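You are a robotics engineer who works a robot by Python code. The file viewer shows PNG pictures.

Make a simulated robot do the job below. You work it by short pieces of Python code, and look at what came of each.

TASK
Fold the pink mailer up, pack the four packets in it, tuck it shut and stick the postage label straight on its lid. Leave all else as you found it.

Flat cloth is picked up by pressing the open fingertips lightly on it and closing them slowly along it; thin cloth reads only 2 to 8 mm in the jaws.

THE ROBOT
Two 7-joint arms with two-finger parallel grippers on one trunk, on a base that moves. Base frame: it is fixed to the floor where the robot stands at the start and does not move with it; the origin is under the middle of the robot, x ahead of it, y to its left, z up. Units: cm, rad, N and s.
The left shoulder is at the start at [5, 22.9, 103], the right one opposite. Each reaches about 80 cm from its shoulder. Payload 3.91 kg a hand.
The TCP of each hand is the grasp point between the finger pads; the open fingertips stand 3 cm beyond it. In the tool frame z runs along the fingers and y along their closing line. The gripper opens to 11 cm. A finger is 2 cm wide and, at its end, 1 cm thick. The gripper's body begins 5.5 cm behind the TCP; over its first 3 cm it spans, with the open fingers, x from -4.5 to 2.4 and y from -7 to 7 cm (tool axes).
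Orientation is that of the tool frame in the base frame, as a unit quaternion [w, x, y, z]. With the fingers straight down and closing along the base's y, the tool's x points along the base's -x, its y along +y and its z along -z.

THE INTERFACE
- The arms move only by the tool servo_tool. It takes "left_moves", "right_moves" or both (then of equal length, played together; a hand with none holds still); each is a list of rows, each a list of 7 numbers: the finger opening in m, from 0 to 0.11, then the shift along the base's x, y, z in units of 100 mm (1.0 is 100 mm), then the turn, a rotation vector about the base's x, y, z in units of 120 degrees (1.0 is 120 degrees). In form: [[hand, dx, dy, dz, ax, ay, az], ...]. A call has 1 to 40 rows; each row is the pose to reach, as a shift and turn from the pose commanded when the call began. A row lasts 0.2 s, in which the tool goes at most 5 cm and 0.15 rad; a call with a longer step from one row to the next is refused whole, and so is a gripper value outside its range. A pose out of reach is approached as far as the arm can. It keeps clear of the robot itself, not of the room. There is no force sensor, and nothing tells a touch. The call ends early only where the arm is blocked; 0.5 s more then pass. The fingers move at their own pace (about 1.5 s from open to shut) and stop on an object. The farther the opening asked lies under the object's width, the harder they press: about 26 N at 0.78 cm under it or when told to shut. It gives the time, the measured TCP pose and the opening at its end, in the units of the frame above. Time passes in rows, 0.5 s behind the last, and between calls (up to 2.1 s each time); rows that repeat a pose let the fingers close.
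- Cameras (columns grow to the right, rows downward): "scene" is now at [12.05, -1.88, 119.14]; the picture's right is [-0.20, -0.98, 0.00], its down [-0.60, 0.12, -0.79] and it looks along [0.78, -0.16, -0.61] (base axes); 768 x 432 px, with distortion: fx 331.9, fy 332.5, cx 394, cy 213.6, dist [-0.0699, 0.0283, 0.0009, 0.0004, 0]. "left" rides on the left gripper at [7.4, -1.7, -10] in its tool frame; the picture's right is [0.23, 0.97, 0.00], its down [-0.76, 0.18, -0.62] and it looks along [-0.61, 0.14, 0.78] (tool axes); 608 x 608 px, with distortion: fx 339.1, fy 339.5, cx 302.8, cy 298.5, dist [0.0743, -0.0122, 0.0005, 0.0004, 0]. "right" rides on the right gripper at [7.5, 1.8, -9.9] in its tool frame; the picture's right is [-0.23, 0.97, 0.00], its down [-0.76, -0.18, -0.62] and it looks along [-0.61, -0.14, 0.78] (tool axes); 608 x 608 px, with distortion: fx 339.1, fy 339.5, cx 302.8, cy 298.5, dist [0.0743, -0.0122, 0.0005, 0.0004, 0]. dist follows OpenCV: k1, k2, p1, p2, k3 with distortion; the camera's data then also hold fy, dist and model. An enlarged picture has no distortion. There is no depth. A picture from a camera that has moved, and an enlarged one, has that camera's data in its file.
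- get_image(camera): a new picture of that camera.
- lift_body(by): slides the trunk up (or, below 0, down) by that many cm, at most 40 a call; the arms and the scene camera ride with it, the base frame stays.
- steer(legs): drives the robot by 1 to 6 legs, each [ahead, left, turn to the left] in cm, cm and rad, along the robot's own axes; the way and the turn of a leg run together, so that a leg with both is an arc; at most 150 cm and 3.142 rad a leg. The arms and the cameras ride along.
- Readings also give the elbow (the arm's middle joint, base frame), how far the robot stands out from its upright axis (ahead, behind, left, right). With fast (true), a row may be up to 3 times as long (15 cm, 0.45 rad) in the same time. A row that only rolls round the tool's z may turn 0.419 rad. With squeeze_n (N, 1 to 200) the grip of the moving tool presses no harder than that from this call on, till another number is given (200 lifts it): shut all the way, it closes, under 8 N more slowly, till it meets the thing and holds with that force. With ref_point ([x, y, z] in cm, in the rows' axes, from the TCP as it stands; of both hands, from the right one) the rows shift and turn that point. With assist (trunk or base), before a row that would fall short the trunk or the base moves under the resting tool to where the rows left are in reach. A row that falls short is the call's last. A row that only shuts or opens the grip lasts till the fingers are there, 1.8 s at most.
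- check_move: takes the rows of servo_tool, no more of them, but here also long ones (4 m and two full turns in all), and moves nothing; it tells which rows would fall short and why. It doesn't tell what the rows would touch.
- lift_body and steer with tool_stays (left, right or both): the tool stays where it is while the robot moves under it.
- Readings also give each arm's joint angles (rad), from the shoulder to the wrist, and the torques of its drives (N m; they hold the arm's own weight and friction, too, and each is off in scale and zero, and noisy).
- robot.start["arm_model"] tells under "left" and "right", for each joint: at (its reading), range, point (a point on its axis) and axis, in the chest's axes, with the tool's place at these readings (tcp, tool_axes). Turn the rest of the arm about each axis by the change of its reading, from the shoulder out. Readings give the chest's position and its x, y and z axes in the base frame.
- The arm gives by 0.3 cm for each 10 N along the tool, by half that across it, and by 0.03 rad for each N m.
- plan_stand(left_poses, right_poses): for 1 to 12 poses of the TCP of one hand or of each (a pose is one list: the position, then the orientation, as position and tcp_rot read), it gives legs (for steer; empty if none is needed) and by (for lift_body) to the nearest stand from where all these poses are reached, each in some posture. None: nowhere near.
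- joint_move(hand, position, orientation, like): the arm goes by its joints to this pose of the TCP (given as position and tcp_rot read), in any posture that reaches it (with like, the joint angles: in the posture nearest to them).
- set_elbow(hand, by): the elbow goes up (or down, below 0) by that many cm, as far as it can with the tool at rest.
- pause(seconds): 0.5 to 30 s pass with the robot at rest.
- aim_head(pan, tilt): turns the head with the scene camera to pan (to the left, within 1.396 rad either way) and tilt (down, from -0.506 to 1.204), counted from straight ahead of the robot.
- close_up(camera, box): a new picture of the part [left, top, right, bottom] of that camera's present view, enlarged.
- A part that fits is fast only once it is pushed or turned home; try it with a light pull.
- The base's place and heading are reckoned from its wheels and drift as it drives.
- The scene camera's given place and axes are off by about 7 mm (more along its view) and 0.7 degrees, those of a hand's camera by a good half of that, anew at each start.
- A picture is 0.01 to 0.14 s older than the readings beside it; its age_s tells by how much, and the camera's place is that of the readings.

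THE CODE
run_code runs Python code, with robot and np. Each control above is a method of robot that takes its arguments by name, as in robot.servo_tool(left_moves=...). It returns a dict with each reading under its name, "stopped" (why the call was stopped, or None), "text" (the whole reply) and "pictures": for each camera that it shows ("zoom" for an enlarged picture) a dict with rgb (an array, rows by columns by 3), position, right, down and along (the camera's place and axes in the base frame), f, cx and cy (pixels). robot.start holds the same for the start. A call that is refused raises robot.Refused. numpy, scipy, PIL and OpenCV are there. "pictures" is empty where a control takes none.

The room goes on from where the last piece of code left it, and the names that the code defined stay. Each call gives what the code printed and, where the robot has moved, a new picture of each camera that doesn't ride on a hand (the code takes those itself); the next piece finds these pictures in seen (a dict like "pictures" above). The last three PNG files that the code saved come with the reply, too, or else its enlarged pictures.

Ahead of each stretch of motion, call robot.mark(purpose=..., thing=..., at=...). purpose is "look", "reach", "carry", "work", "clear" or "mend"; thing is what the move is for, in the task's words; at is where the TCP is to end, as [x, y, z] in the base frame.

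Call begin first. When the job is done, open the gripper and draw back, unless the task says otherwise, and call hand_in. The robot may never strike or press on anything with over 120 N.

Request:
begin()

```text
The code runs in /workdir/runs/start0.
t: 0.0
left_position: [52.15, 7.56, 105.97]
left_tcp_rot: [0.001, 0.0, 1.0, 0.0]
left_width: 11.02
left_joint angles: [1.93, 0.248, -1.428, 1.1, -1.353, 1.927, -2.225]
left_joint torques: [13.6, 0.15, 6.22, -2.15, 0.1, -0.06, -0.1]
left_elbow: [33.45, 28.77, 114.16]
right_position: [35.69, -32.2, 103.43]
right_tcp_rot: [0.0, -0.001, 1.0, -0.001]
right_width: 11.01
right_joint angles: [-0.157, 2.199, 0.471, 1.955, 2.243, -1.562, 0.583]
right_joint torques: [6.77, 6.84, 4.78, -4.0, 0.07, 0.02, 0.03]
right_elbow: [10.03, -47.84, 121.51]
trunk travel left (down, up): [-25.0, 25.3]
robot x, y, heading: [-0.01, 0.09, -0.003]
stands out: [56.8, 29.5, 35.3, 54.9]
chest position: [0.09, -0.06, 103.04]
chest axes: [[1.0, 0.0, 0.0], [0.0, 1.0, 0.0], [0.0, 0.0, 1.0]]
head pan, tilt: [-0.204, 0.654]
at 0 s; pictures: scene
```

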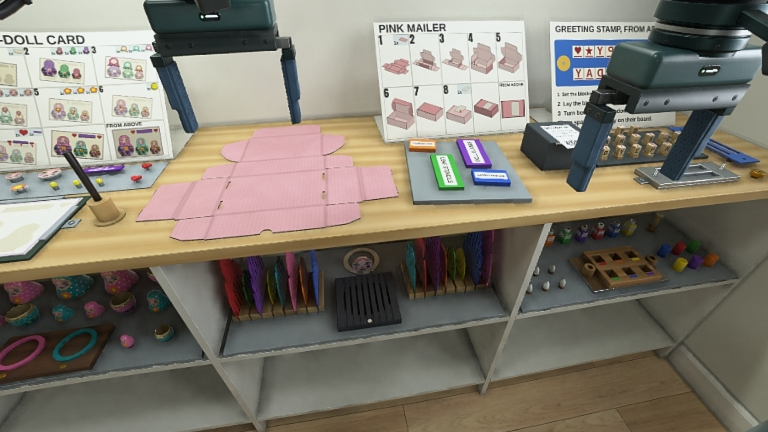

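```python
from PIL import Image
import json
print({k:v for k,v in robot.start.items() if k not in('pictures',)})
def save(p,name):
    Image.fromarray(np.asarray(p['rgb']).astype(np.uint8)).save(name)
r=robot.close_up(camera='scene',box=[370,15,535,145]); print(r['text']); save(r['pictures']['zoom'],'card.png')
r=robot.close_up(camera='scene',box=[125,105,410,260]); save(r['pictures']['zoom'],'mailer.png')
r=robot.close_up(camera='scene',box=[395,110,615,220]); save(r['pictures']['zoom'],'pk.png')
```

```text
{'stopped': None, 'text': 't: 0.0\nleft_position: [52.15, 7.56, 105.97]\nleft_tcp_rot: [0.001, 0.0, 1.0, 0.0]\nleft_width: 11.02\nleft_joint angles: [1.93, 0.248, -1.428, 1.1, -1.353, 1.927, -2.225]\nleft_joint torques: [13.6, 0.15, 6.22, -2.15, 0.1, -0.06, -0.1]\nleft_elbow: [33.45, 28.77, 114.16]\nright_position: [35.69, -32.2, 103.43]\nright_tcp_rot: [0.0, -0.001, 1.0, -0.001]\nright_width: 11.01\nright_joint angles: [-0.157, 2.199, 0.471, 1.955, 2.243, -1.562, 0.583]\nright_joint torques: [6.77, 6.84, 4.78, -4.0, 0.07, 0.02, 0.03]\nright_elbow: [10.03, -47.84, 121.51]\ntrunk travel left (down, up): [-25.0, 25.3]\nrobot x, y, heading: [-0.01, 0.09, -0.003]\nstands out: [56.8, 29.5, 35.3, 54.9]\nchest position: [0.09, -0.06, 103.04]\nchest axes: [[1.0, 0.0, 0.0], [0.0, 1.0, 0.0], [0.0, 0.0, 1.0]]\nhead pan, tilt: [-0.204, 0.654]', 't': 0.0, 'left_position': [52.15, 7.56, 105.97], 'left_tcp_rot': [0.001, 0.0, 1.0, 0.0], 'left_width': 11.02, 'left_joint angles': [1.93, 0.248, -1.428, 1.1, -1.353, 1.927, -2.225], 'left_joint torques': [13.6, 0.15, 6.22, -2.15, 0.1, -0.06, -0.1], 'left_elbow': [33.45, 28.77, 114.16], 'right_position': [35.69, -32.2, 103.43], 'right_tcp_rot': [0.0, -0.001, 1.0, -0.001], 'right_width': 11.01, 'right_joint angles': [-0.157, 2.199, 0.471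, 1.955, 2.243, -1.562, 0.583], 'right_joint torques': [6.77, 6.84, 4.78, -4.0, 0.07, 0.02, 0.03], 'right_elbow': [10.03, -47.84, 121.51], 'trunk travel left (down, up)': [-25.0, 25.3], 'robot x, y, heading': [-0.01, 0.09, -0.003], 'stands out': [56.8, 29.5, 35.3, 54.9], 'chest position': [0.09, -0.06, 103.04], 'chest axes': [[1.0, 0.0, 0.0], [0.0, 1.0, 0.0], [0.0, 0.0, 1.0]], 'head pan, tilt': [-0.204, 0.654], 'arm_model': {'left': {'at': [1.92981, 0.24853, -1.42803, 1.10008, -1.35228, 1.92649, -2.22529], 'range': [[-1.15192, 2.96706], [-0.40143, 2.56563], [-2.56563, 2.56563], [0.03491, 2.51327], [-2.86234, 2.86234], [-2.00713, 2.00713], [-3.00197, 3.00197]], 'point': [[5.0, 16.46, 0.0], [5.0, 22.9, 0.0], [13.44, 25.19, 3.17], [33.49, 28.61, 10.99], [40.42, 22.78, 14.76], [52.05, 7.61, 21.88], [52.06, 7.61, 16.38]], 'axis': [[0.0, -1.0, 0.0], [-0.3513, 0.0, 0.9363], [-0.9075, -0.2459, -0.3405], [0.3805, -0.1379, -0.9144], [-0.5701, 0.7436, -0.3493], [0.7933, 0.6088, 0.0012], [-0.0017, 0.0002, 1.0]], 'slides': [False, False, False, False, False, False, False], 'tcp': [52.08, 7.6, 2.88], 'tool_axes': [[-1.0, -0.0001, -0.0017], [-0.0001, 1.0, -0.0002], [0.0017, -0.0002, -1.0]]}, 'right': {'at': [-0.15656, 2.19877, 0.47211, 1.95442, 2.2424, -1.56172, 0.58259], 'range': [[-1.15192, 2.96706], [-0.40143, 2.56563], [-2.56563, 2.56563], [0.03491, 2.51327], [-2.86234, 2.86234], [-2.00713, 2.00713], [-3.00197, 3.00197]], 'point': [[5.0, -16.46, 0.0], [5.0, -22.9, 0.0], [5.85, -30.43, 5.4], [9.71, -47.45, 18.44], [18.6, -43.47, 19.6], [35.63, -32.24, 19.41], [35.63, -32.23, 13.91]], 'axis': [[0.0, -1.0, 0.0], [-0.9878, 0.0, 0.156], [0.0916, -0.8093, 0.5803], [-0.3368, 0.5232, 0.7829], [0.8347, 0.5506, -0.0089], [0.5506, -0.8347, -0.0001], [0.0001, 0.0002, -1.0]], 'slides': [False,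 False, False, False, False, False, False], 'tcp': [35.63, -32.23, 0.41], 'tool_axes': [[-1.0, -0.0005, -0.0001], [-0.0005, 1.0, 0.0002], [0.0001, 0.0002, -1.0]]}}}
3.20 times; it has an f, cx and cy of its own
at 0 s; pictures: card.png, mailer.png, pk.png
```

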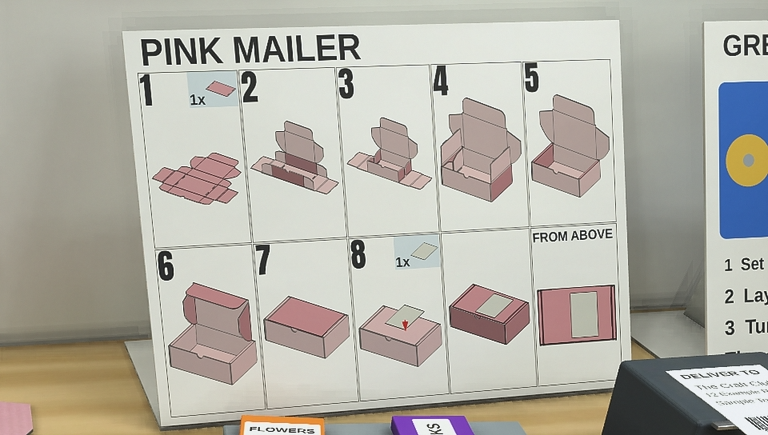

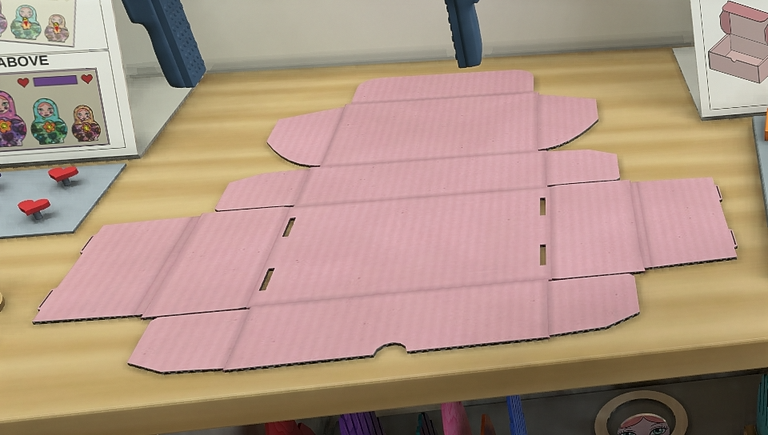

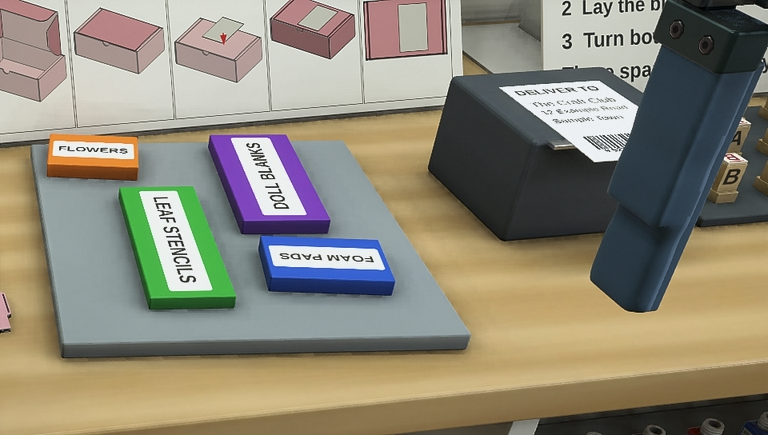

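```python
r=robot.close_up(camera='scene',box=[378,30,468,85]); save(r['pictures']['zoom'],'c1.png')
r=robot.close_up(camera='scene',box=[440,28,530,85]); save(r['pictures']['zoom'],'c2.png')
r=robot.close_up(camera='scene',box=[380,82,470,138]); save(r['pictures']['zoom'],'c3.png')
```

```text
at 0 s; pictures: c1.png, c2.png, c3.png
```

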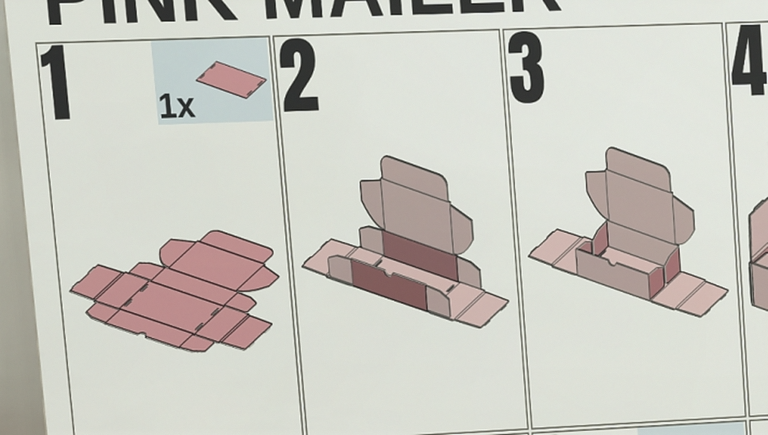

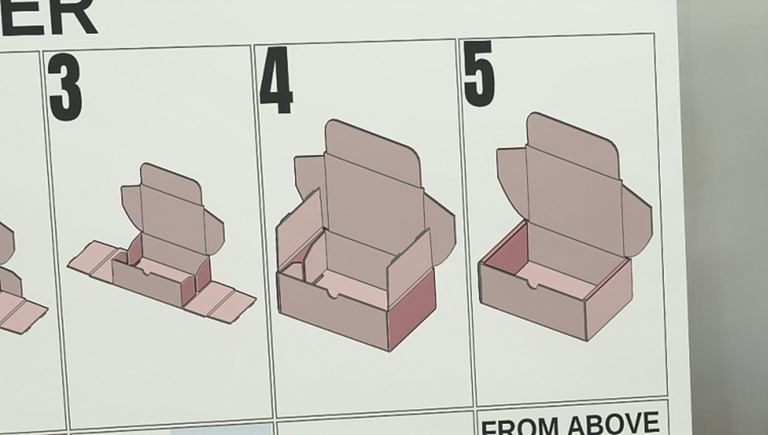

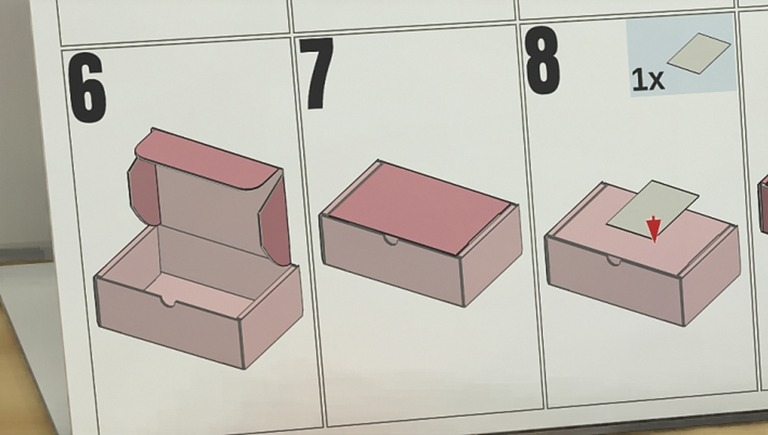

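```python
r=robot.close_up(camera='scene',box=[440,78,530,135]); save(r['pictures']['zoom'],'c4.png')
L0=robot.get_image(camera='left'); R0=robot.get_image(camera='right')
print(L0['text']); print({k:v for k,v in L0['pictures']['left'].items() if k!='rgb'})
save(L0['pictures']['left'],'l.png'); save(R0['pictures']['right'],'r.png')
print({k:v for k,v in R0['pictures']['right'].items() if k!='rgb'})
print({k:v for k,v in robot.start['pictures']['scene'].items() if k!='rgb'})
```

```text
taken
{'position': array([ 44.84,   5.81, 115.92]), 'right': array([-2.278e-01,  9.737e-01, -1.000e-04]), 'down': array([0.7602, 0.1779, 0.6249]), 'along': array([ 0.6085,  0.1423, -0.7807]), 'f': 339.1, 'cx': 302.8, 'cy': 298.5, 'fy': 339.5, 'dist': array([ 0.0743, -0.0122,  0.0005,  0.0004,  0.    ]), 'model': 'radial', 'age_s': 0.116}
{'position': array([ 28.04, -30.4 , 113.29]), 'right': array([2.268e-01, 9.740e-01, 6.000e-04]), 'down': array([ 0.7615, -0.1777,  0.6233]), 'along': array([ 0.6073, -0.141 , -0.7819]), 'f': 339.1, 'cx': 302.8, 'cy': 298.5, 'fy': 339.5, 'dist': array([ 0.0743, -0.0122,  0.0005,  0.0004,  0.    ]), 'model': 'radial', 'age_s': 0.113}
{'position': array([ 12.05,  -1.88, 119.14]), 'right': array([-0.202 , -0.9794,  0.    ]), 'down': array([-0.5956,  0.1228, -0.7938]), 'along': array([ 0.7774, -0.1603, -0.6082]), 'f': 331.9, 'cx': 394.0, 'cy': 213.6, 'fy': 332.5, 'dist': array([-0.0699,  0.0283,  0.0009,  0.0004,  0.    ]), 'model': 'radial', 'age_s': 0.1}
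at 0 s; pictures: c4.png, l.png, r.png
```

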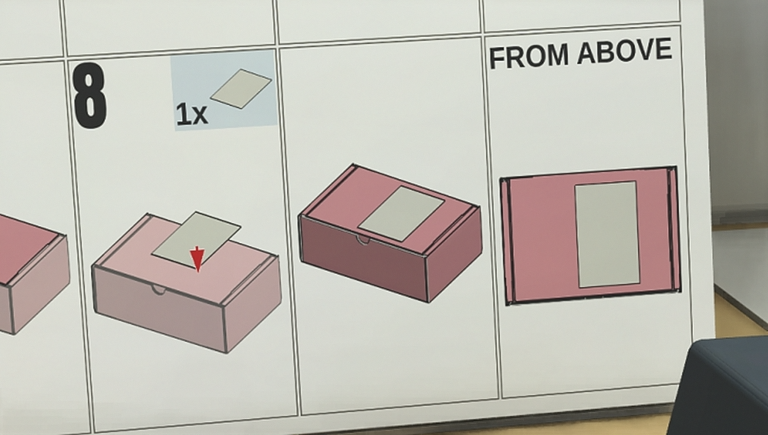

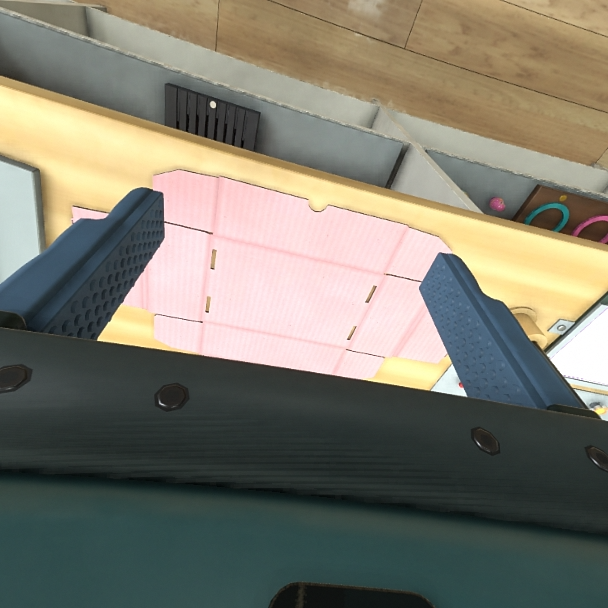

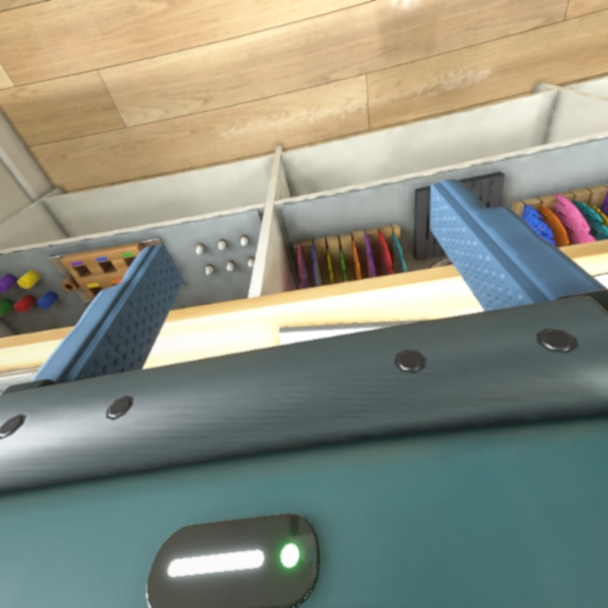

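```python
import cv2
from scipy.spatial.transform import Rotation as Rot
from PIL import ImageDraw
np.set_printoptions(precision=2,suppress=True,linewidth=160)
def KD(p):
    K=np.array([[p['f'],0,p['cx']],[0,p.get('fy',p['f']) or p['f'],p['cy']],[0,0,1.]])
    d=p.get('dist',None)
    d=np.zeros(5) if d is None else np.array(d,float)
    return K,d
def Rm(p): return np.array([p['right'],p['down'],p['along']],float)
def ray(p,u,v):
    K,d=KD(p)
    x=cv2.undistortPointsIter(np.array([[[u,v]]],float),K,d,None,None,(cv2.TERM_CRITERIA_COUNT|cv2.TERM_CRITERIA_EPS,50,1e-9))[0,0]
    w=Rm(p).T@np.array([x[0],x[1],1.]); return np.array(p['position'],float),w/np.linalg.norm(w)
def proj(p,P):
    K,d=KD(p); P=np.atleast_2d(np.array(P,float))
    c=(P-np.array(p['position']))@Rm(p).T
    return cv2.projectPoints(c,np.zeros(3),np.zeros(3),K,d)[0][:,0]
def onz(p,u,v,z):
    o,w=ray(p,u,v); return o+w*(z-o[2])/w[2]
def onplane(p,u,v,P0,n):
    o,w=ray(p,u,v); n=np.array(n,float); return o+w*((np.array(P0)-o)@n)/(w@n)
def tri(*obs):
    A=np.zeros((3,3));b=np.zeros(3);rs=[]
    for p,u,v in obs:
        o,w=ray(p,u,v); M=np.eye(3)-np.outer(w,w); A+=M;b+=M@o; rs.append((o,M))
    X=np.linalg.solve(A,b); return X,[round(float(np.linalg.norm(M@(X-o))),2) for o,M in rs]
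def zoom(cam,box,name=None):
    r=robot.close_up(camera=cam,box=[int(b) for b in box]); p=r['pictures']['zoom']
    if name: save(p,name)
    return p
def shot(cam,name=None):
    p=robot.get_image(camera=cam)['pictures'][cam]
    if name: save(p,name)
    return p
zS1=zoom('scene',[130,160,280,245],'a.png')
zS2=zoom('scene',[270,155,410,235],'b.png')
zL=zoom('left',[140,130,460,450],'c.png')
print({k:v for k,v in zL.items() if k!='rgb'}, zL['rgb'].shape)
```

```text
{'position': array([ 44.84,   5.81, 115.92]), 'right': array([-0.23,  0.97, -0.  ]), 'down': array([0.76, 0.18, 0.62]), 'along': array([ 0.61,  0.14, -0.78]), 'f': 654.5, 'cx': 309.3, 'cy': 319.7, 'age_s': 0.116} (608, 608, 3)
at 0 s; pictures: a.png, b.png, c.png
```

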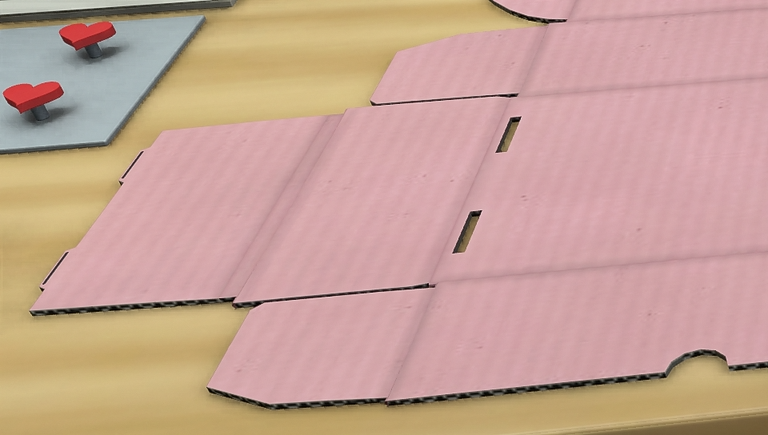

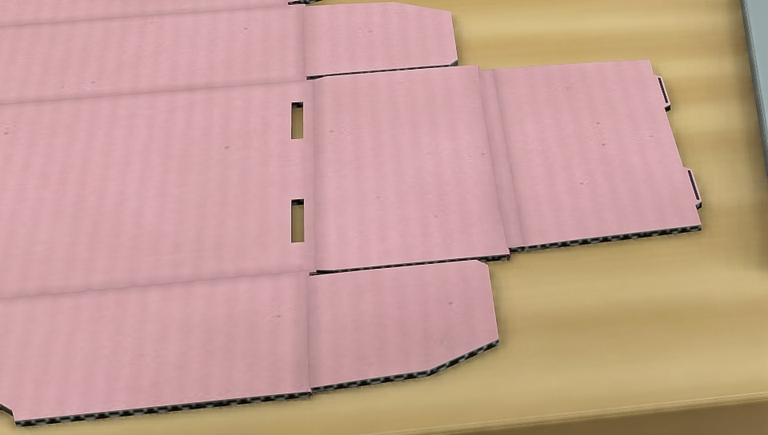

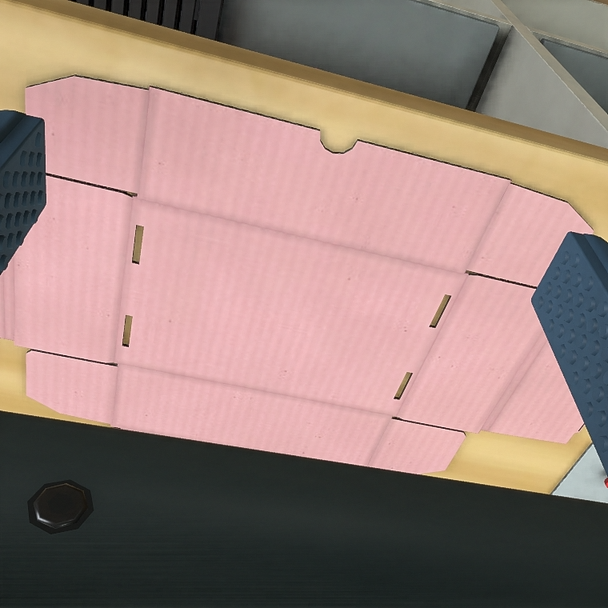

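```python
pairs={'slotLF':((zS1,467.5,232),(zL,440.5,311)),'slotLB':((zS1,508.5,135),(zL,403,385.5)),
'slotRF':((zS2,297.5,220.5),(zL,138,244.5)),'slotRB':((zS2,297,120.5),(zL,127,330.5)),
'frontL':((zS1,386,400),(zL,510,181)),'frontR':((zS2,310,393),(zL,150,88)),
'earRF':((zS2,498,340),(zL,26,87)),'cLF':((zS1,433,285),(zL,467,272)),'cRF':((zS2,312,272),(zL,136,194)),'cLB':((zS1,517,95),(zL,393,418)),'cRB':((zS2,308,77),(zL,117,365))}
for k,v in pairs.items(): print(k,*tri(*v))
```

```text
slotLF [68.27 20.29 82.46] [0.25, 0.25]
slotLB [75.06 19.96 82.65] [0.26, 0.26]
slotRF [67.56  0.72 82.48] [0.13, 0.13]
slotRB [74.3   0.48 82.69] [0.11, 0.11]
frontL [58.77 21.04 82.18] [0.31, 0.31]
frontR [58.13  0.66 82.04] [0.18, 0.18]
earRF [59.48 -5.58 82.18] [0.13, 0.13]
cLF [65.06 20.87 82.37] [0.27, 0.27]
cRF [64.2   0.36 82.48] [0.11, 0.11]
cLB [78.41 20.26 82.66] [0.22, 0.22]
cRB [77.56 -0.04 82.73] [0.07, 0.07]
at 0 s; pictures: none, as the robot has not moved
```

```python
def ortho(p,z,xr,yr,s=16,name=None,grid=5):
    xs=np.arange(xr[1],xr[0],-1/s); ys=np.arange(yr[1],yr[0],-1/s)
    Y,X=np.meshgrid(ys,xs)
    P=np.stack([X.ravel(),Y.ravel(),np.full(X.size,z)],1)
    uv=proj(p,P).reshape(X.shape+(2,)).astype(np.float32)
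    im=cv2.remap(np.asarray(p['rgb']).astype(np.uint8),uv[...,0],uv[...,1],cv2.INTER_CUBIC)
    im=Image.fromarray(im)
    if grid:
        d=ImageDraw.Draw(im,'RGBA')
        for x in np.arange(np.ceil(xr[0]/grid)*grid,xr[1],grid):
            v=(xr[1]-x)*s; d.line([(0,v),(im.size[0],v)],fill=(0,0,255,60)); d.text((2,v),'%g'%x,fill=(0,0,160,255))
        for y in np.arange(np.ceil(yr[0]/grid)*grid,yr[1],grid):
            u=(yr[1]-y)*s; d.line([(u,0),(u,im.size[1])],fill=(0,0,255,60)); d.text((u+2,2),'%g'%y,fill=(0,0,160,255))
    if name: im.save(name)
    return im
zM=zoom('scene',[125,105,410,260])
ortho(zM,82.4,(52,112),(-18,40),s=18,name='a.png')
S0=shot('scene')
ortho(S0,82.1,(45,120),(-75,55),s=9,name='b.png',grid=10)
```

```text
at 0 s; pictures: a.png, b.png
```

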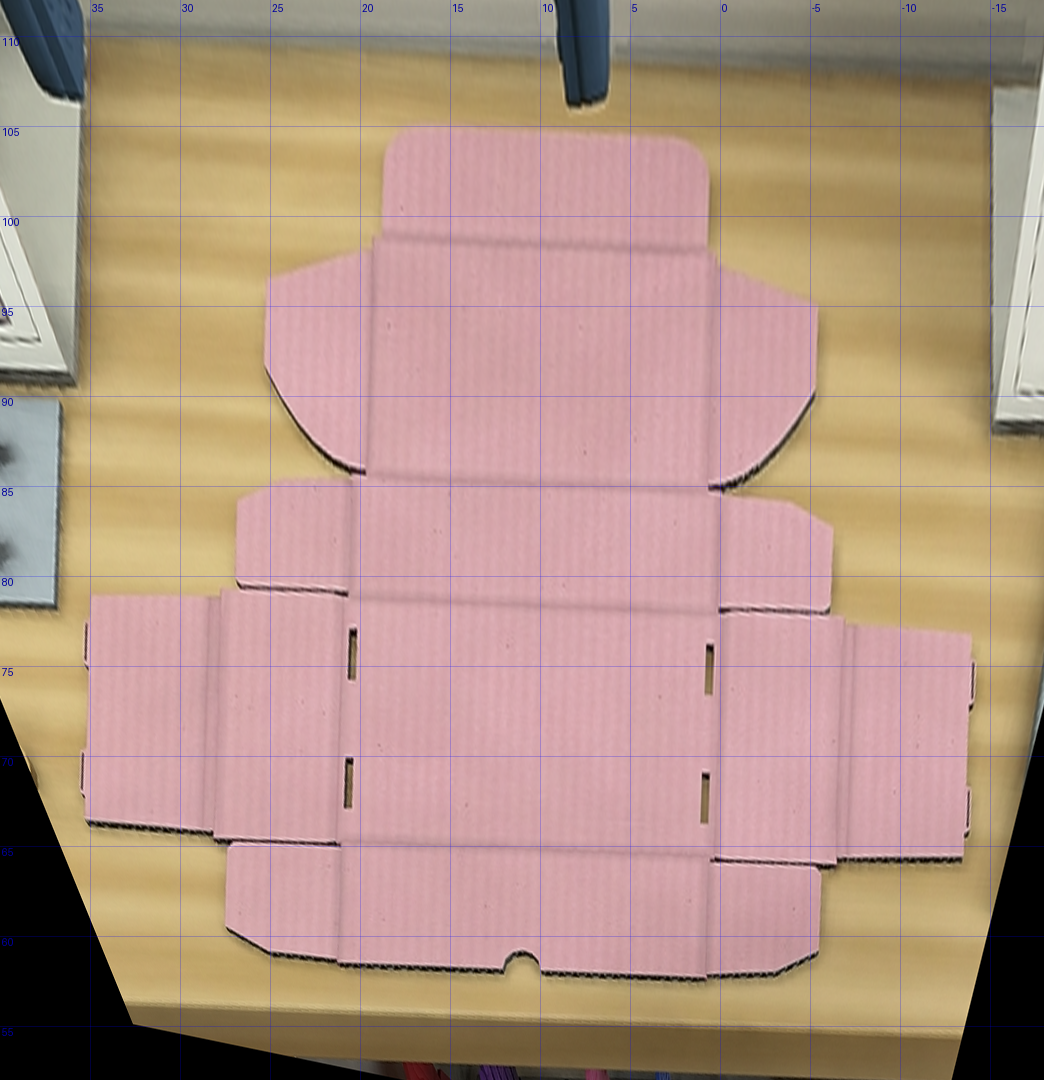

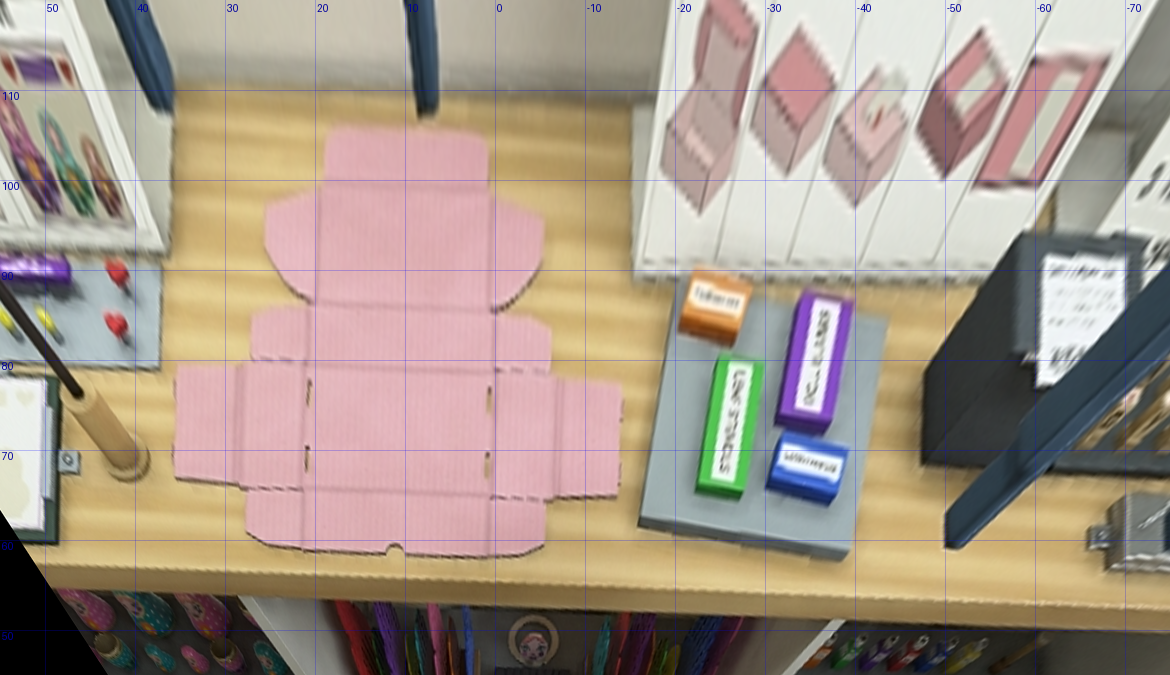

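```python
zoom('scene',[150,70,320,140],'a.png')
zoom('left',[95,170,195,270],'b.png')
zoom('left',[400,235,500,335],'c.png')
qd=[0,0,1,0]
print(robot.plan_stand(left_poses=[[71,16,85.5]+qd,[72,36,85.2]+qd,[92,25,85.2]+qd],right_poses=[[58,8,85.2]+qd,[92,-6,85.2]+qd,[84,-25,86]+qd,[80,-35,86]+qd]))
```

```text
{'stopped': None, 'text': 'legs: None\nby: None', 'legs': None, 'by': None, 'pictures': {}}
at 0 s; pictures: scene, a.png, b.png, c.png
```

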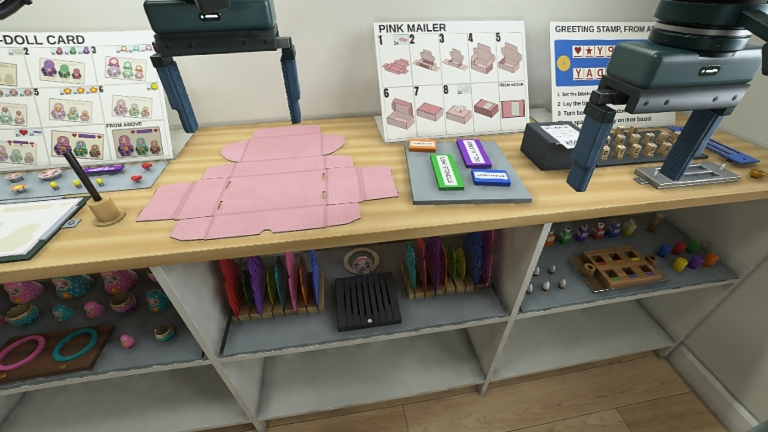

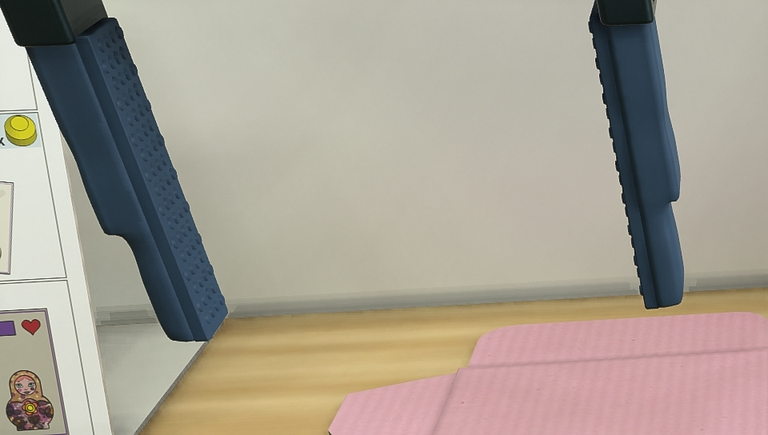

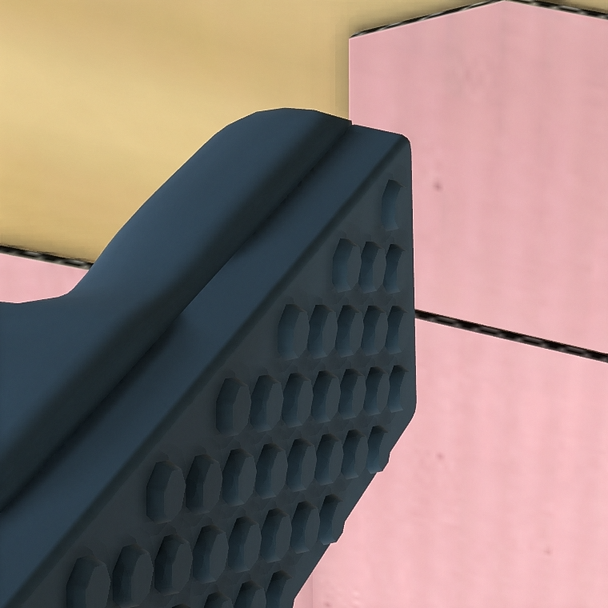

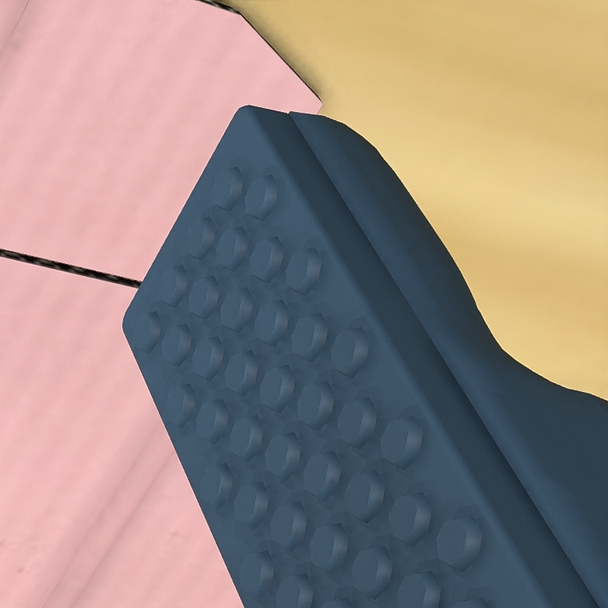

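```python
from scipy.optimize import least_squares
AM=robot.start['arm_model']
def fk(side,q,chest=(0,0,103.04),full=False):
    m=AM[side]; R=np.eye(3); t=np.zeros(3); pts=[]
    for i in range(7):
        a=np.array(m['axis'][i]); a=a/np.linalg.norm(a); p=np.array(m['point'][i])
        pts.append(R@p+t+chest)
        Ri=Rot.from_rotvec(a*(q[i]-m['at'][i])).as_matrix()
        t=R@(p-Ri@p)+t; R=R@Ri
    P=R@np.array(m['tcp'])+t+chest; T=R@np.array(m['tool_axes']).T
    return (P,T,np.array(pts)) if full else (P,T)
def q2R(q): return Rot.from_quat([q[1],q[2],q[3],q[0]]).as_matrix()
def R2q(R):
    q=Rot.from_matrix(R).as_quat(); return [float(q[3]),float(q[0]),float(q[1]),float(q[2])]
def ik(side,P,R,q0,chest,w=0.3):
    rg=np.array(AM[side]['range']); q0=np.clip(q0,rg[:,0]+1e-3,rg[:,1]-1e-3)
    def f(q):
        p,T=fk(side,q,chest); return np.r_[p-P,30*Rot.from_matrix(T@R.T).as_rotvec(),w*(q-q0)]
    s=least_squares(f,q0,bounds=(rg[:,0],rg[:,1])); e=f(s.x)
    return s.x,np.linalg.norm(e[:3]),np.linalg.norm(e[3:6])/30
RD=q2R([0,0,1,0])
def rx(a): return Rot.from_euler('x',a,degrees=True).as_matrix()
def ry(a): return Rot.from_euler('y',a,degrees=True).as_matrix()
def rz(a): return Rot.from_euler('z',a,degrees=True).as_matrix()
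for s in('left','right'):
    p=np.array(AM[s]['point']); print(s,np.linalg.norm(p[3]-p[1]),np.linalg.norm(p[5]-p[3]),np.linalg.norm(p[5]-AM[s]['tcp']))
for xx in (70,75,80,85,90,95):
    print(xx,robot.plan_stand(left_poses=[[xx,16,85.5]+qd],right_poses=[[xx,-5,85.2]+qd])['text'].replace('\n',' '))
```

```text
left 31.065484061897383 30.067685311643125 19.000026315771247
right 31.063164681017295 30.06877782684225 19.000002631578763
70 legs: [[22.5, 0.0, 0.0]] by: 0.0
75 legs: [[22.5, 7.5, 0.0]] by: 0.0
80 legs: [[22.5, 7.5, 0.0]] by: 0.0
85 legs: None by: None
90 legs: None by: None
95 legs: None by: None
at 0 s; pictures: scene
```

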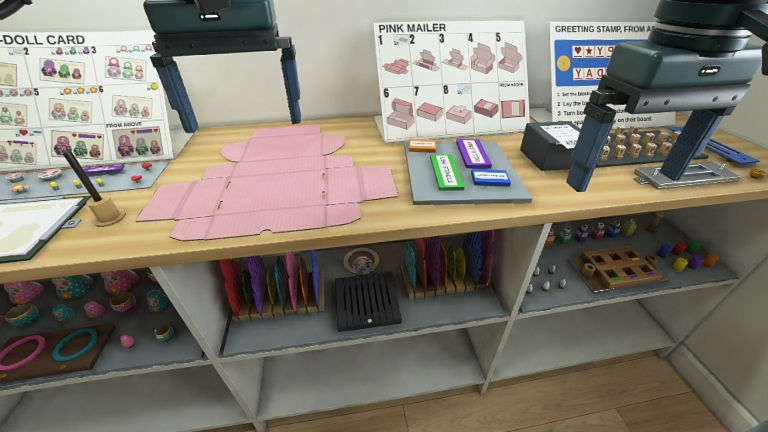

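```python
robot.mark(purpose='reach',thing='pink mailer',at=[70,16,85.5])
ST={}
def upd(r):
    for k,v in r.items():
        if k not in('text','pictures'): ST[k]=v
    return r
r=upd(robot.steer(legs=[[22.5,9.5,-0.033]])); print(r['stopped'],r['robot x, y, heading'])
r=upd(robot.lift_body(by=8))
r=upd(robot.aim_head(pan=0.0,tilt=0.80)); print(r['text'])
```

```text
None [22.6, 9.1, -0.038]
t: 4.7
left_position: [75.04, 14.67, 113.84]
left_tcp_rot: [0.001, 0.02, 1.0, 0.0]
left_width: 11.02
left_joint angles: [1.932, 0.248, -1.431, 1.098, -1.351, 1.927, -2.227]
left_joint torques: [14.38, -0.44, 5.76, -1.61, 0.02, -0.02, -0.07]
left_elbow: [57.41, 36.44, 121.92]
right_position: [56.95, -24.55, 111.41]
right_tcp_rot: [0.001, 0.019, 1.0, 0.001]
right_width: 11.01
right_joint angles: [-0.154, 2.201, 0.469, 1.953, 2.244, -1.562, 0.581]
right_joint torques: [6.61, 6.97, 4.83, -4.08, 0.07, 0.02, 0.02]
right_elbow: [30.58, -38.7, 129.42]
trunk travel left (down, up): [-33.0, 17.3]
robot x, y, heading: [23.0, 8.88, -0.037]
stands out: [56.8, 29.5, 35.3, 54.9]
chest position: [22.71, 9.11, 110.91]
chest axes: [[0.9992, -0.0398, 0.0], [0.0398, 0.9992, 0.0], [0.0, 0.0, 1.0]]
head pan, tilt: [0.0, 0.799]
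at 5 s; pictures: scene
```

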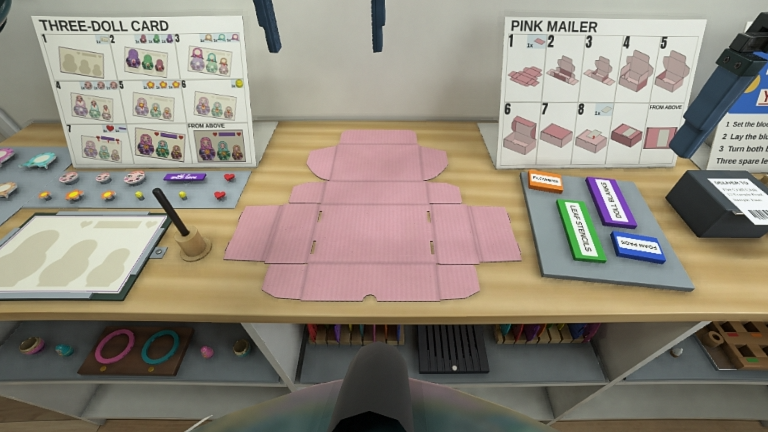

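```python
S1=shot('scene'); L1=shot('left','b.png'); R1=shot('right','c.png')
print({k:v for k,v in S1.items() if k!='rgb'})
zM1=zoom('scene',[205,120,545,312])
ortho(zM1,82.4,(52,112),(-20,44),s=18,name='a.png')
ST1=dict(ST)
```

```text
{'position': array([ 34.23,   8.72, 125.77]), 'right': array([-0.04, -1.  ,  0.  ]), 'down': array([-0.72,  0.03, -0.7 ]), 'along': array([ 0.7 , -0.03, -0.72]), 'f': 331.9, 'cx': 394.0, 'cy': 213.6, 'fy': 332.5, 'dist': array([-0.07,  0.03,  0.  ,  0.  ,  0.  ]), 'model': 'radial', 'age_s': 0.098}
at 5 s; pictures: b.png, c.png, a.png
```

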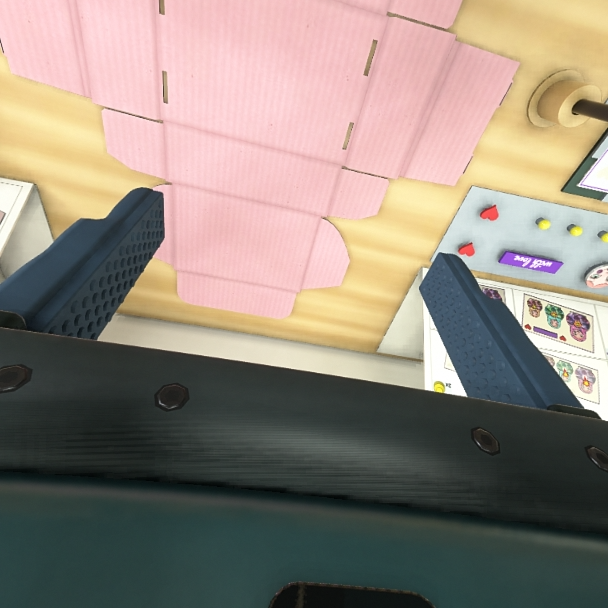

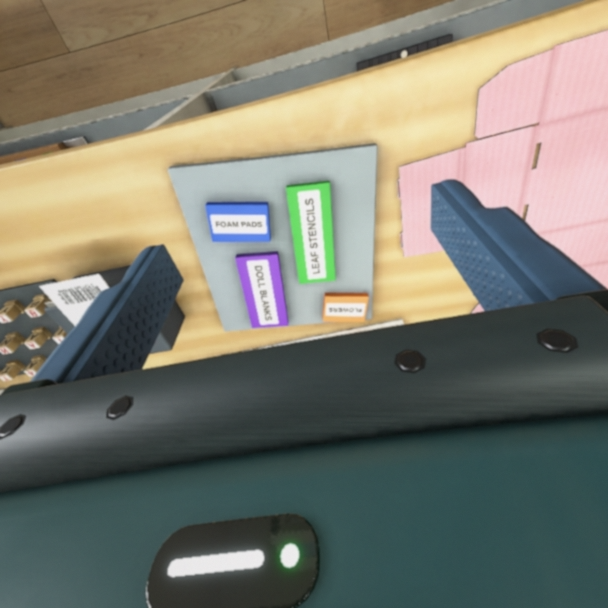

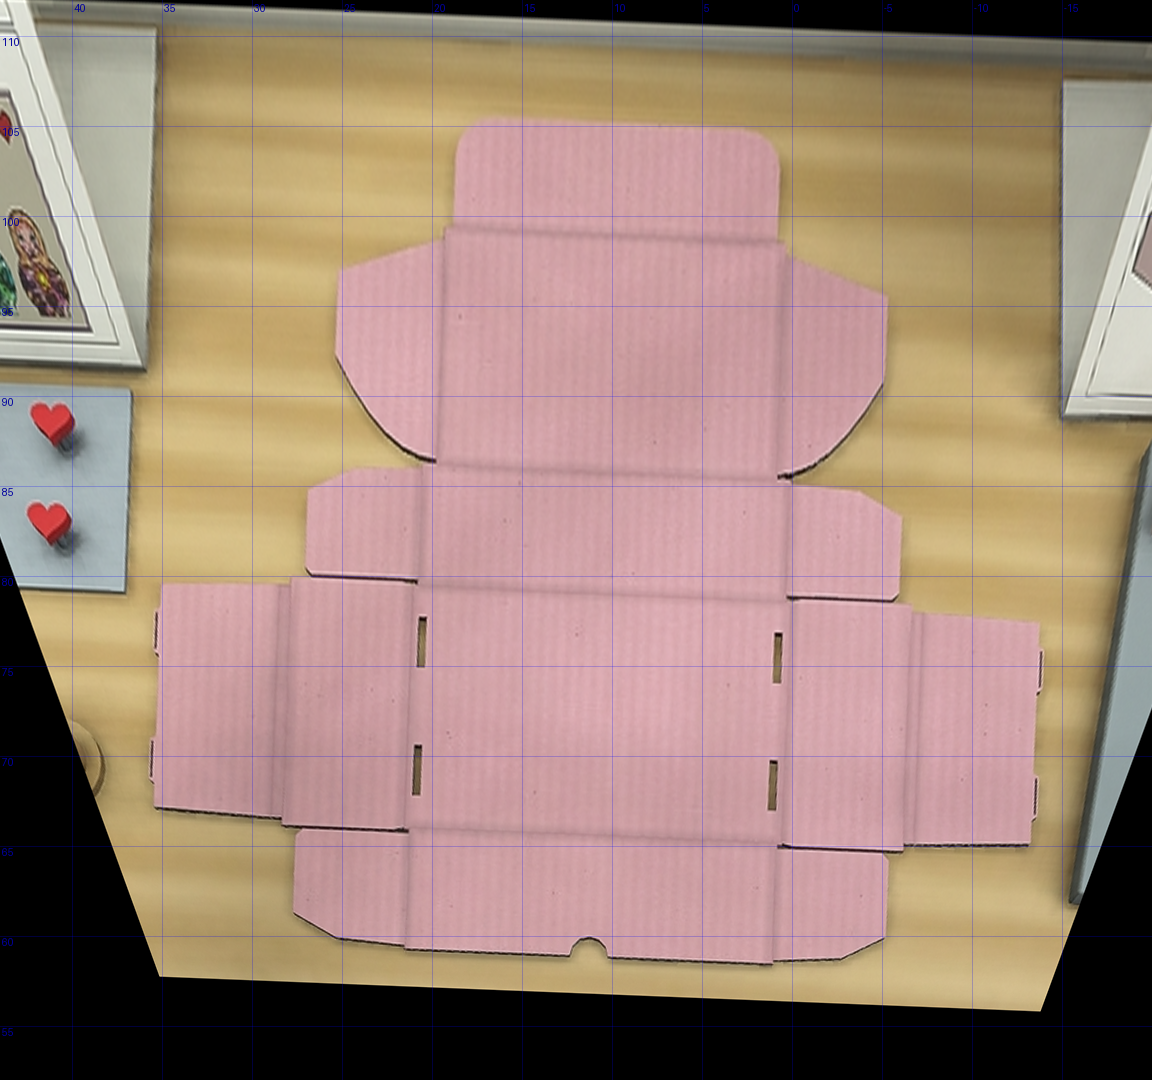

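```python
def pinkness(rgb):
    a=np.asarray(rgb).astype(np.float32)
    R_,G_,B_=a[...,0],a[...,1],a[...,2]
    return np.minimum((B_-0.88*G_)*3,(R_-G_)*1.5)*np.clip((R_-90)/60,0,1)
zs1=[zoom('scene',b) for b in ([215,190,385,310],[360,190,530,310],[280,120,470,215])]
s=40; xr=(55,110); yr=(-17,39)
acc=0;wt=0
for p in zs1:
    im=np.array(ortho(p,82.4,xr,yr,s=s,grid=0)).astype(np.float32)
    m=cv2.erode((im.sum(2)>0).astype(np.uint8),np.ones((15,15))).astype(np.float32)
    acc=acc+im*m[...,None]; wt=wt+m
O=acc/np.maximum(wt,1e-6)[...,None]
pk=cv2.GaussianBlur(pinkness(O),(0,0),1.2)
mask=(pk>25).astype(np.uint8)
cs,h=cv2.findContours(mask,cv2.RETR_CCOMP,cv2.CHAIN_APPROX_NONE)
cs=sorted(cs,key=cv2.contourArea,reverse=True)
toxy=lambda c:np.c_[xr[1]-c[:,1]/s,yr[1]-c[:,0]/s]
sl=[]
for c in cs[1:6]:
    M=cv2.moments(c)
    if M['m00']>300: sl.append(toxy(np.array([[M['m10']/M['m00'],M['m01']/M['m00']]]))[0]); print(sl[-1],np.array(cv2.minAreaRect(c)[1])/s)
sl=np.array(sl[:4]); c0=sl.mean(0); Lm=sl[sl[:,1]>c0[1]].mean(0); Rr=sl[sl[:,1]<c0[1]].mean(0)
hd=np.arctan2(-(Lm-Rr)[0],(Lm-Rr)[1]); print(c0,np.degrees(hd))
ap=cv2.approxPolyDP(cs[0],3.5,True)[:,0]
Rb=np.array([[np.cos(hd),-np.sin(hd)],[np.sin(hd),np.cos(hd)]])
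print(((toxy(ap)-c0)@Rb).round(2).tolist())
print((sl-c0)@Rb)
# box-aligned view
M=cv2.getRotationMatrix2D(((yr[1]-c0[1])*s,(xr[1]-c0[0])*s),-np.degrees(hd),1)
O2=cv2.warpAffine(O,M,O.shape[1::-1]); g=O2[...,1]
cu,cv_=(xr[1]-c0[0])*s,(yr[1]-c0[1])*s
from scipy.signal import find_peaks
from scipy.ndimage import gaussian_filter1d as gf
pr=g[:,int(cv_-8*s):int(cv_+8*s)].mean(1); pr=gf(pr,30)-gf(pr,3); print('u creases',[(round((cu-i)/s,2),round(float(pr[i]),1)) for i in find_peaks(pr,height=4)[0]])
for uu in (0,-10,10,20):
    pr=g[int(cu-uu*s-1.5*s):int(cu-uu*s+1.5*s)].mean(0); pr=gf(pr,30)-gf(pr,3); print('v creases at',uu,[(round((cv_-i)/s,2),round(float(pr[i]),1)) for i in find_peaks(pr,height=3)[0]])
Image.fromarray(cv2.resize(O2,None,fx=.5,fy=.5,interpolation=cv2.INTER_AREA).clip(0,255).astype(np.uint8)).save('a.png')
```

```text
[68.4   1.09] [0.53 2.94]
[76.3  20.57] [0.53 2.89]
[69.2  20.83] [0.53 2.88]
[75.43  0.82] [0.52 2.87]
[ 67.75 -13.51] [0.16 2.  ]
[72.33 10.83] -2.4353277704980605
[[32.61, 7.87], [32.16, 8.52], [31.41, 8.99], [30.63, 9.13], [26.83, 9.07], [26.62, 9.21], [26.58, 9.56], [25.98, 9.64], [23.89, 15.38], [19.33, 15.33], [18.6, 14.95], [16.31, 13.45], [15.13, 12.38], [14.73, 11.86], [14.73, 11.66], [14.44, 11.5], [14.33, 11.07], [13.96, 10.53], [13.87, 9.52], [13.55, 9.43], [13.5, 10.11], [13.21, 10.4], [13.0, 14.14], [11.65, 16.56], [7.55, 16.53], [7.11, 16.19], [7.08, 10.38], [7.01, 10.26], [6.79, 10.27], [6.72, 10.59], [6.9, 11.13], [6.84, 17.26], [6.41, 17.39], [6.16, 24.41], [4.98, 24.46], [4.67, 24.75], [4.54, 24.74], [4.57, 24.64], [3.07, 24.6], [2.52, 24.73], [2.18, 24.46], [-2.27, 24.45], [-2.46, 24.69], [-2.53, 24.59], [-4.48, 24.56], [-4.54, 24.68], [-4.9, 24.41], [-6.12, 24.36], [-6.45, 17.29], [-6.82, 17.22], [-6.75, 16.2], [-6.86,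 15.85], [-6.86, 11.72], [-6.74, 10.5], [-6.85, 10.22], [-7.0, 10.16], [-7.1, 10.31], [-7.05, 10.88], [-7.17, 11.35], [-7.05, 11.46], [-7.05, 16.09], [-7.44, 16.42], [-11.67, 16.39], [-12.99, 13.94], [-12.94, 12.74], [-13.08, 12.58], [-13.23, 10.27], [-13.45, 10.09], [-13.44, 5.23], [-13.31, 4.54], [-13.43, 4.43], [-13.3, 3.09], [-13.42, 2.98], [-13.42, 1.26], [-13.26, 0.94], [-12.91, 0.85], [-12.49, 0.44], [-12.27, -0.1], [-12.71, -0.84], [-13.42, -1.2], [-13.43, -5.13], [-13.29, -5.37], [-13.42, -5.78], [-13.44, -10.23], [-13.23, -10.37], [-13.12, -11.74], [-12.99, -11.84], [-13.08, -12.22], [-12.94, -14.14], [-11.64, -16.49], [-7.39, -16.43], [-7.03, -16.01], [-7.17, -15.17], [-7.03, -14.91], [-7.03, -11.94], [-7.18, -11.34], [-7.06, -11.24], [-7.08, -10.34], [-6.9, -10.3], [-6.74, -10.62], [-6.87, -11.13], [-6.77, -11.62], [-6.87, -11.73], [-6.88, -14.46], [-6.76, -15.4], [-6.87, -15.66], [-6.76, -16.63], [-6.86, -17.26], [-6.48, -17.32], [-6.44, -18.72], [-6.3, -19.09], [-6.39, -19.49], [-6.21, -21.33], [-6.29, -21.79], [-6.16, -24.26], [-4.98, -24.31], [-4.62, -24.59], [-2.47, -24.58], [-2.3, -24.35], [2.0, -24.29], [2.44, -24.57], [3.54, -24.55], [2.59, -24.56], [2.56, -24.44], [4.38, -24.41], [4.49, -24.53], [3.61, -24.57], [4.61, -24.55], [4.83, -24.29], [6.0, -24.27], [6.19, -22.21], [6.33, -17.35], [6.78, -17.15], [6.86, -16.1], [6.76, -10.22], [7.01, -10.26], [7.03, -16.07], [7.47, -16.42], [11.6, -16.4], [12.92, -14.01], [13.14, -10.38], [13.46, -10.04], [13.51, -9.44], [13.73, -9.48], [14.06, -10.74], [15.02, -12.2], [16.25, -13.3], [18.92, -14.99], [19.3, -15.12], [23.78, -15.08], [25.89, -9.41], [26.49, -9.33], [26.67, -8.83], [30.59, -8.81], [31.36, -8.65], [32.12, -8.14], [32.54, -7.52], [32.73, -6.14], [32.79, 6.52]]
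[[-3.52 -9.9 ]
 [ 3.55  9.9 ]
 [-3.55  9.86]
 [ 3.52 -9.87]]
u creases [(np.float64(36.94), 9.2), (np.float64(26.57), 11.7), (np.float64(13.42), 11.9), (np.float64(6.69), 12.9), (np.float64(-6.73), 11.7), (np.float64(-13.51), 58.9), (np.float64(-15.16), 63.7)]
v creases at 0 [(np.float64(24.52), 9.2), (np.float64(23.92), 3.8), (np.float64(17.92), 9.7), (np.float64(17.25), 8.2), (np.float64(10.47), 12.2), (np.float64(-1.93), 3.2), (np.float64(-10.55), 12.3), (np.float64(-17.25), 12.1), (np.float64(-17.88), 9.3), (np.float64(-24.45), 10.6)]
v creases at -10 [(np.float64(28.0), 53.2), (np.float64(16.55), 13.7), (np.float64(10.1), 11.6), (np.float64(-10.28), 12.7), (np.float64(-16.63), 11.8)]
v creases at 10 [(np.float64(26.47), 40.8), (np.float64(19.22), 17.5), (np.float64(16.67), 13.7), (np.float64(10.22), 10.7), (np.float64(-10.13), 12.6), (np.float64(-16.55), 13.2), (np.float64(-18.65), 18.1), (np.float64(-27.65), 78.3)]
v creases at 20 [(np.float64(21.62), 46.5), (np.float64(15.5), 15.0), (np.float64(9.5), 15.3), (np.float64(-9.33), 10.2), (np.float64(-15.25), 13.0), (np.float64(-20.15), 55.9)]
at 5 s; pictures: a.png
```

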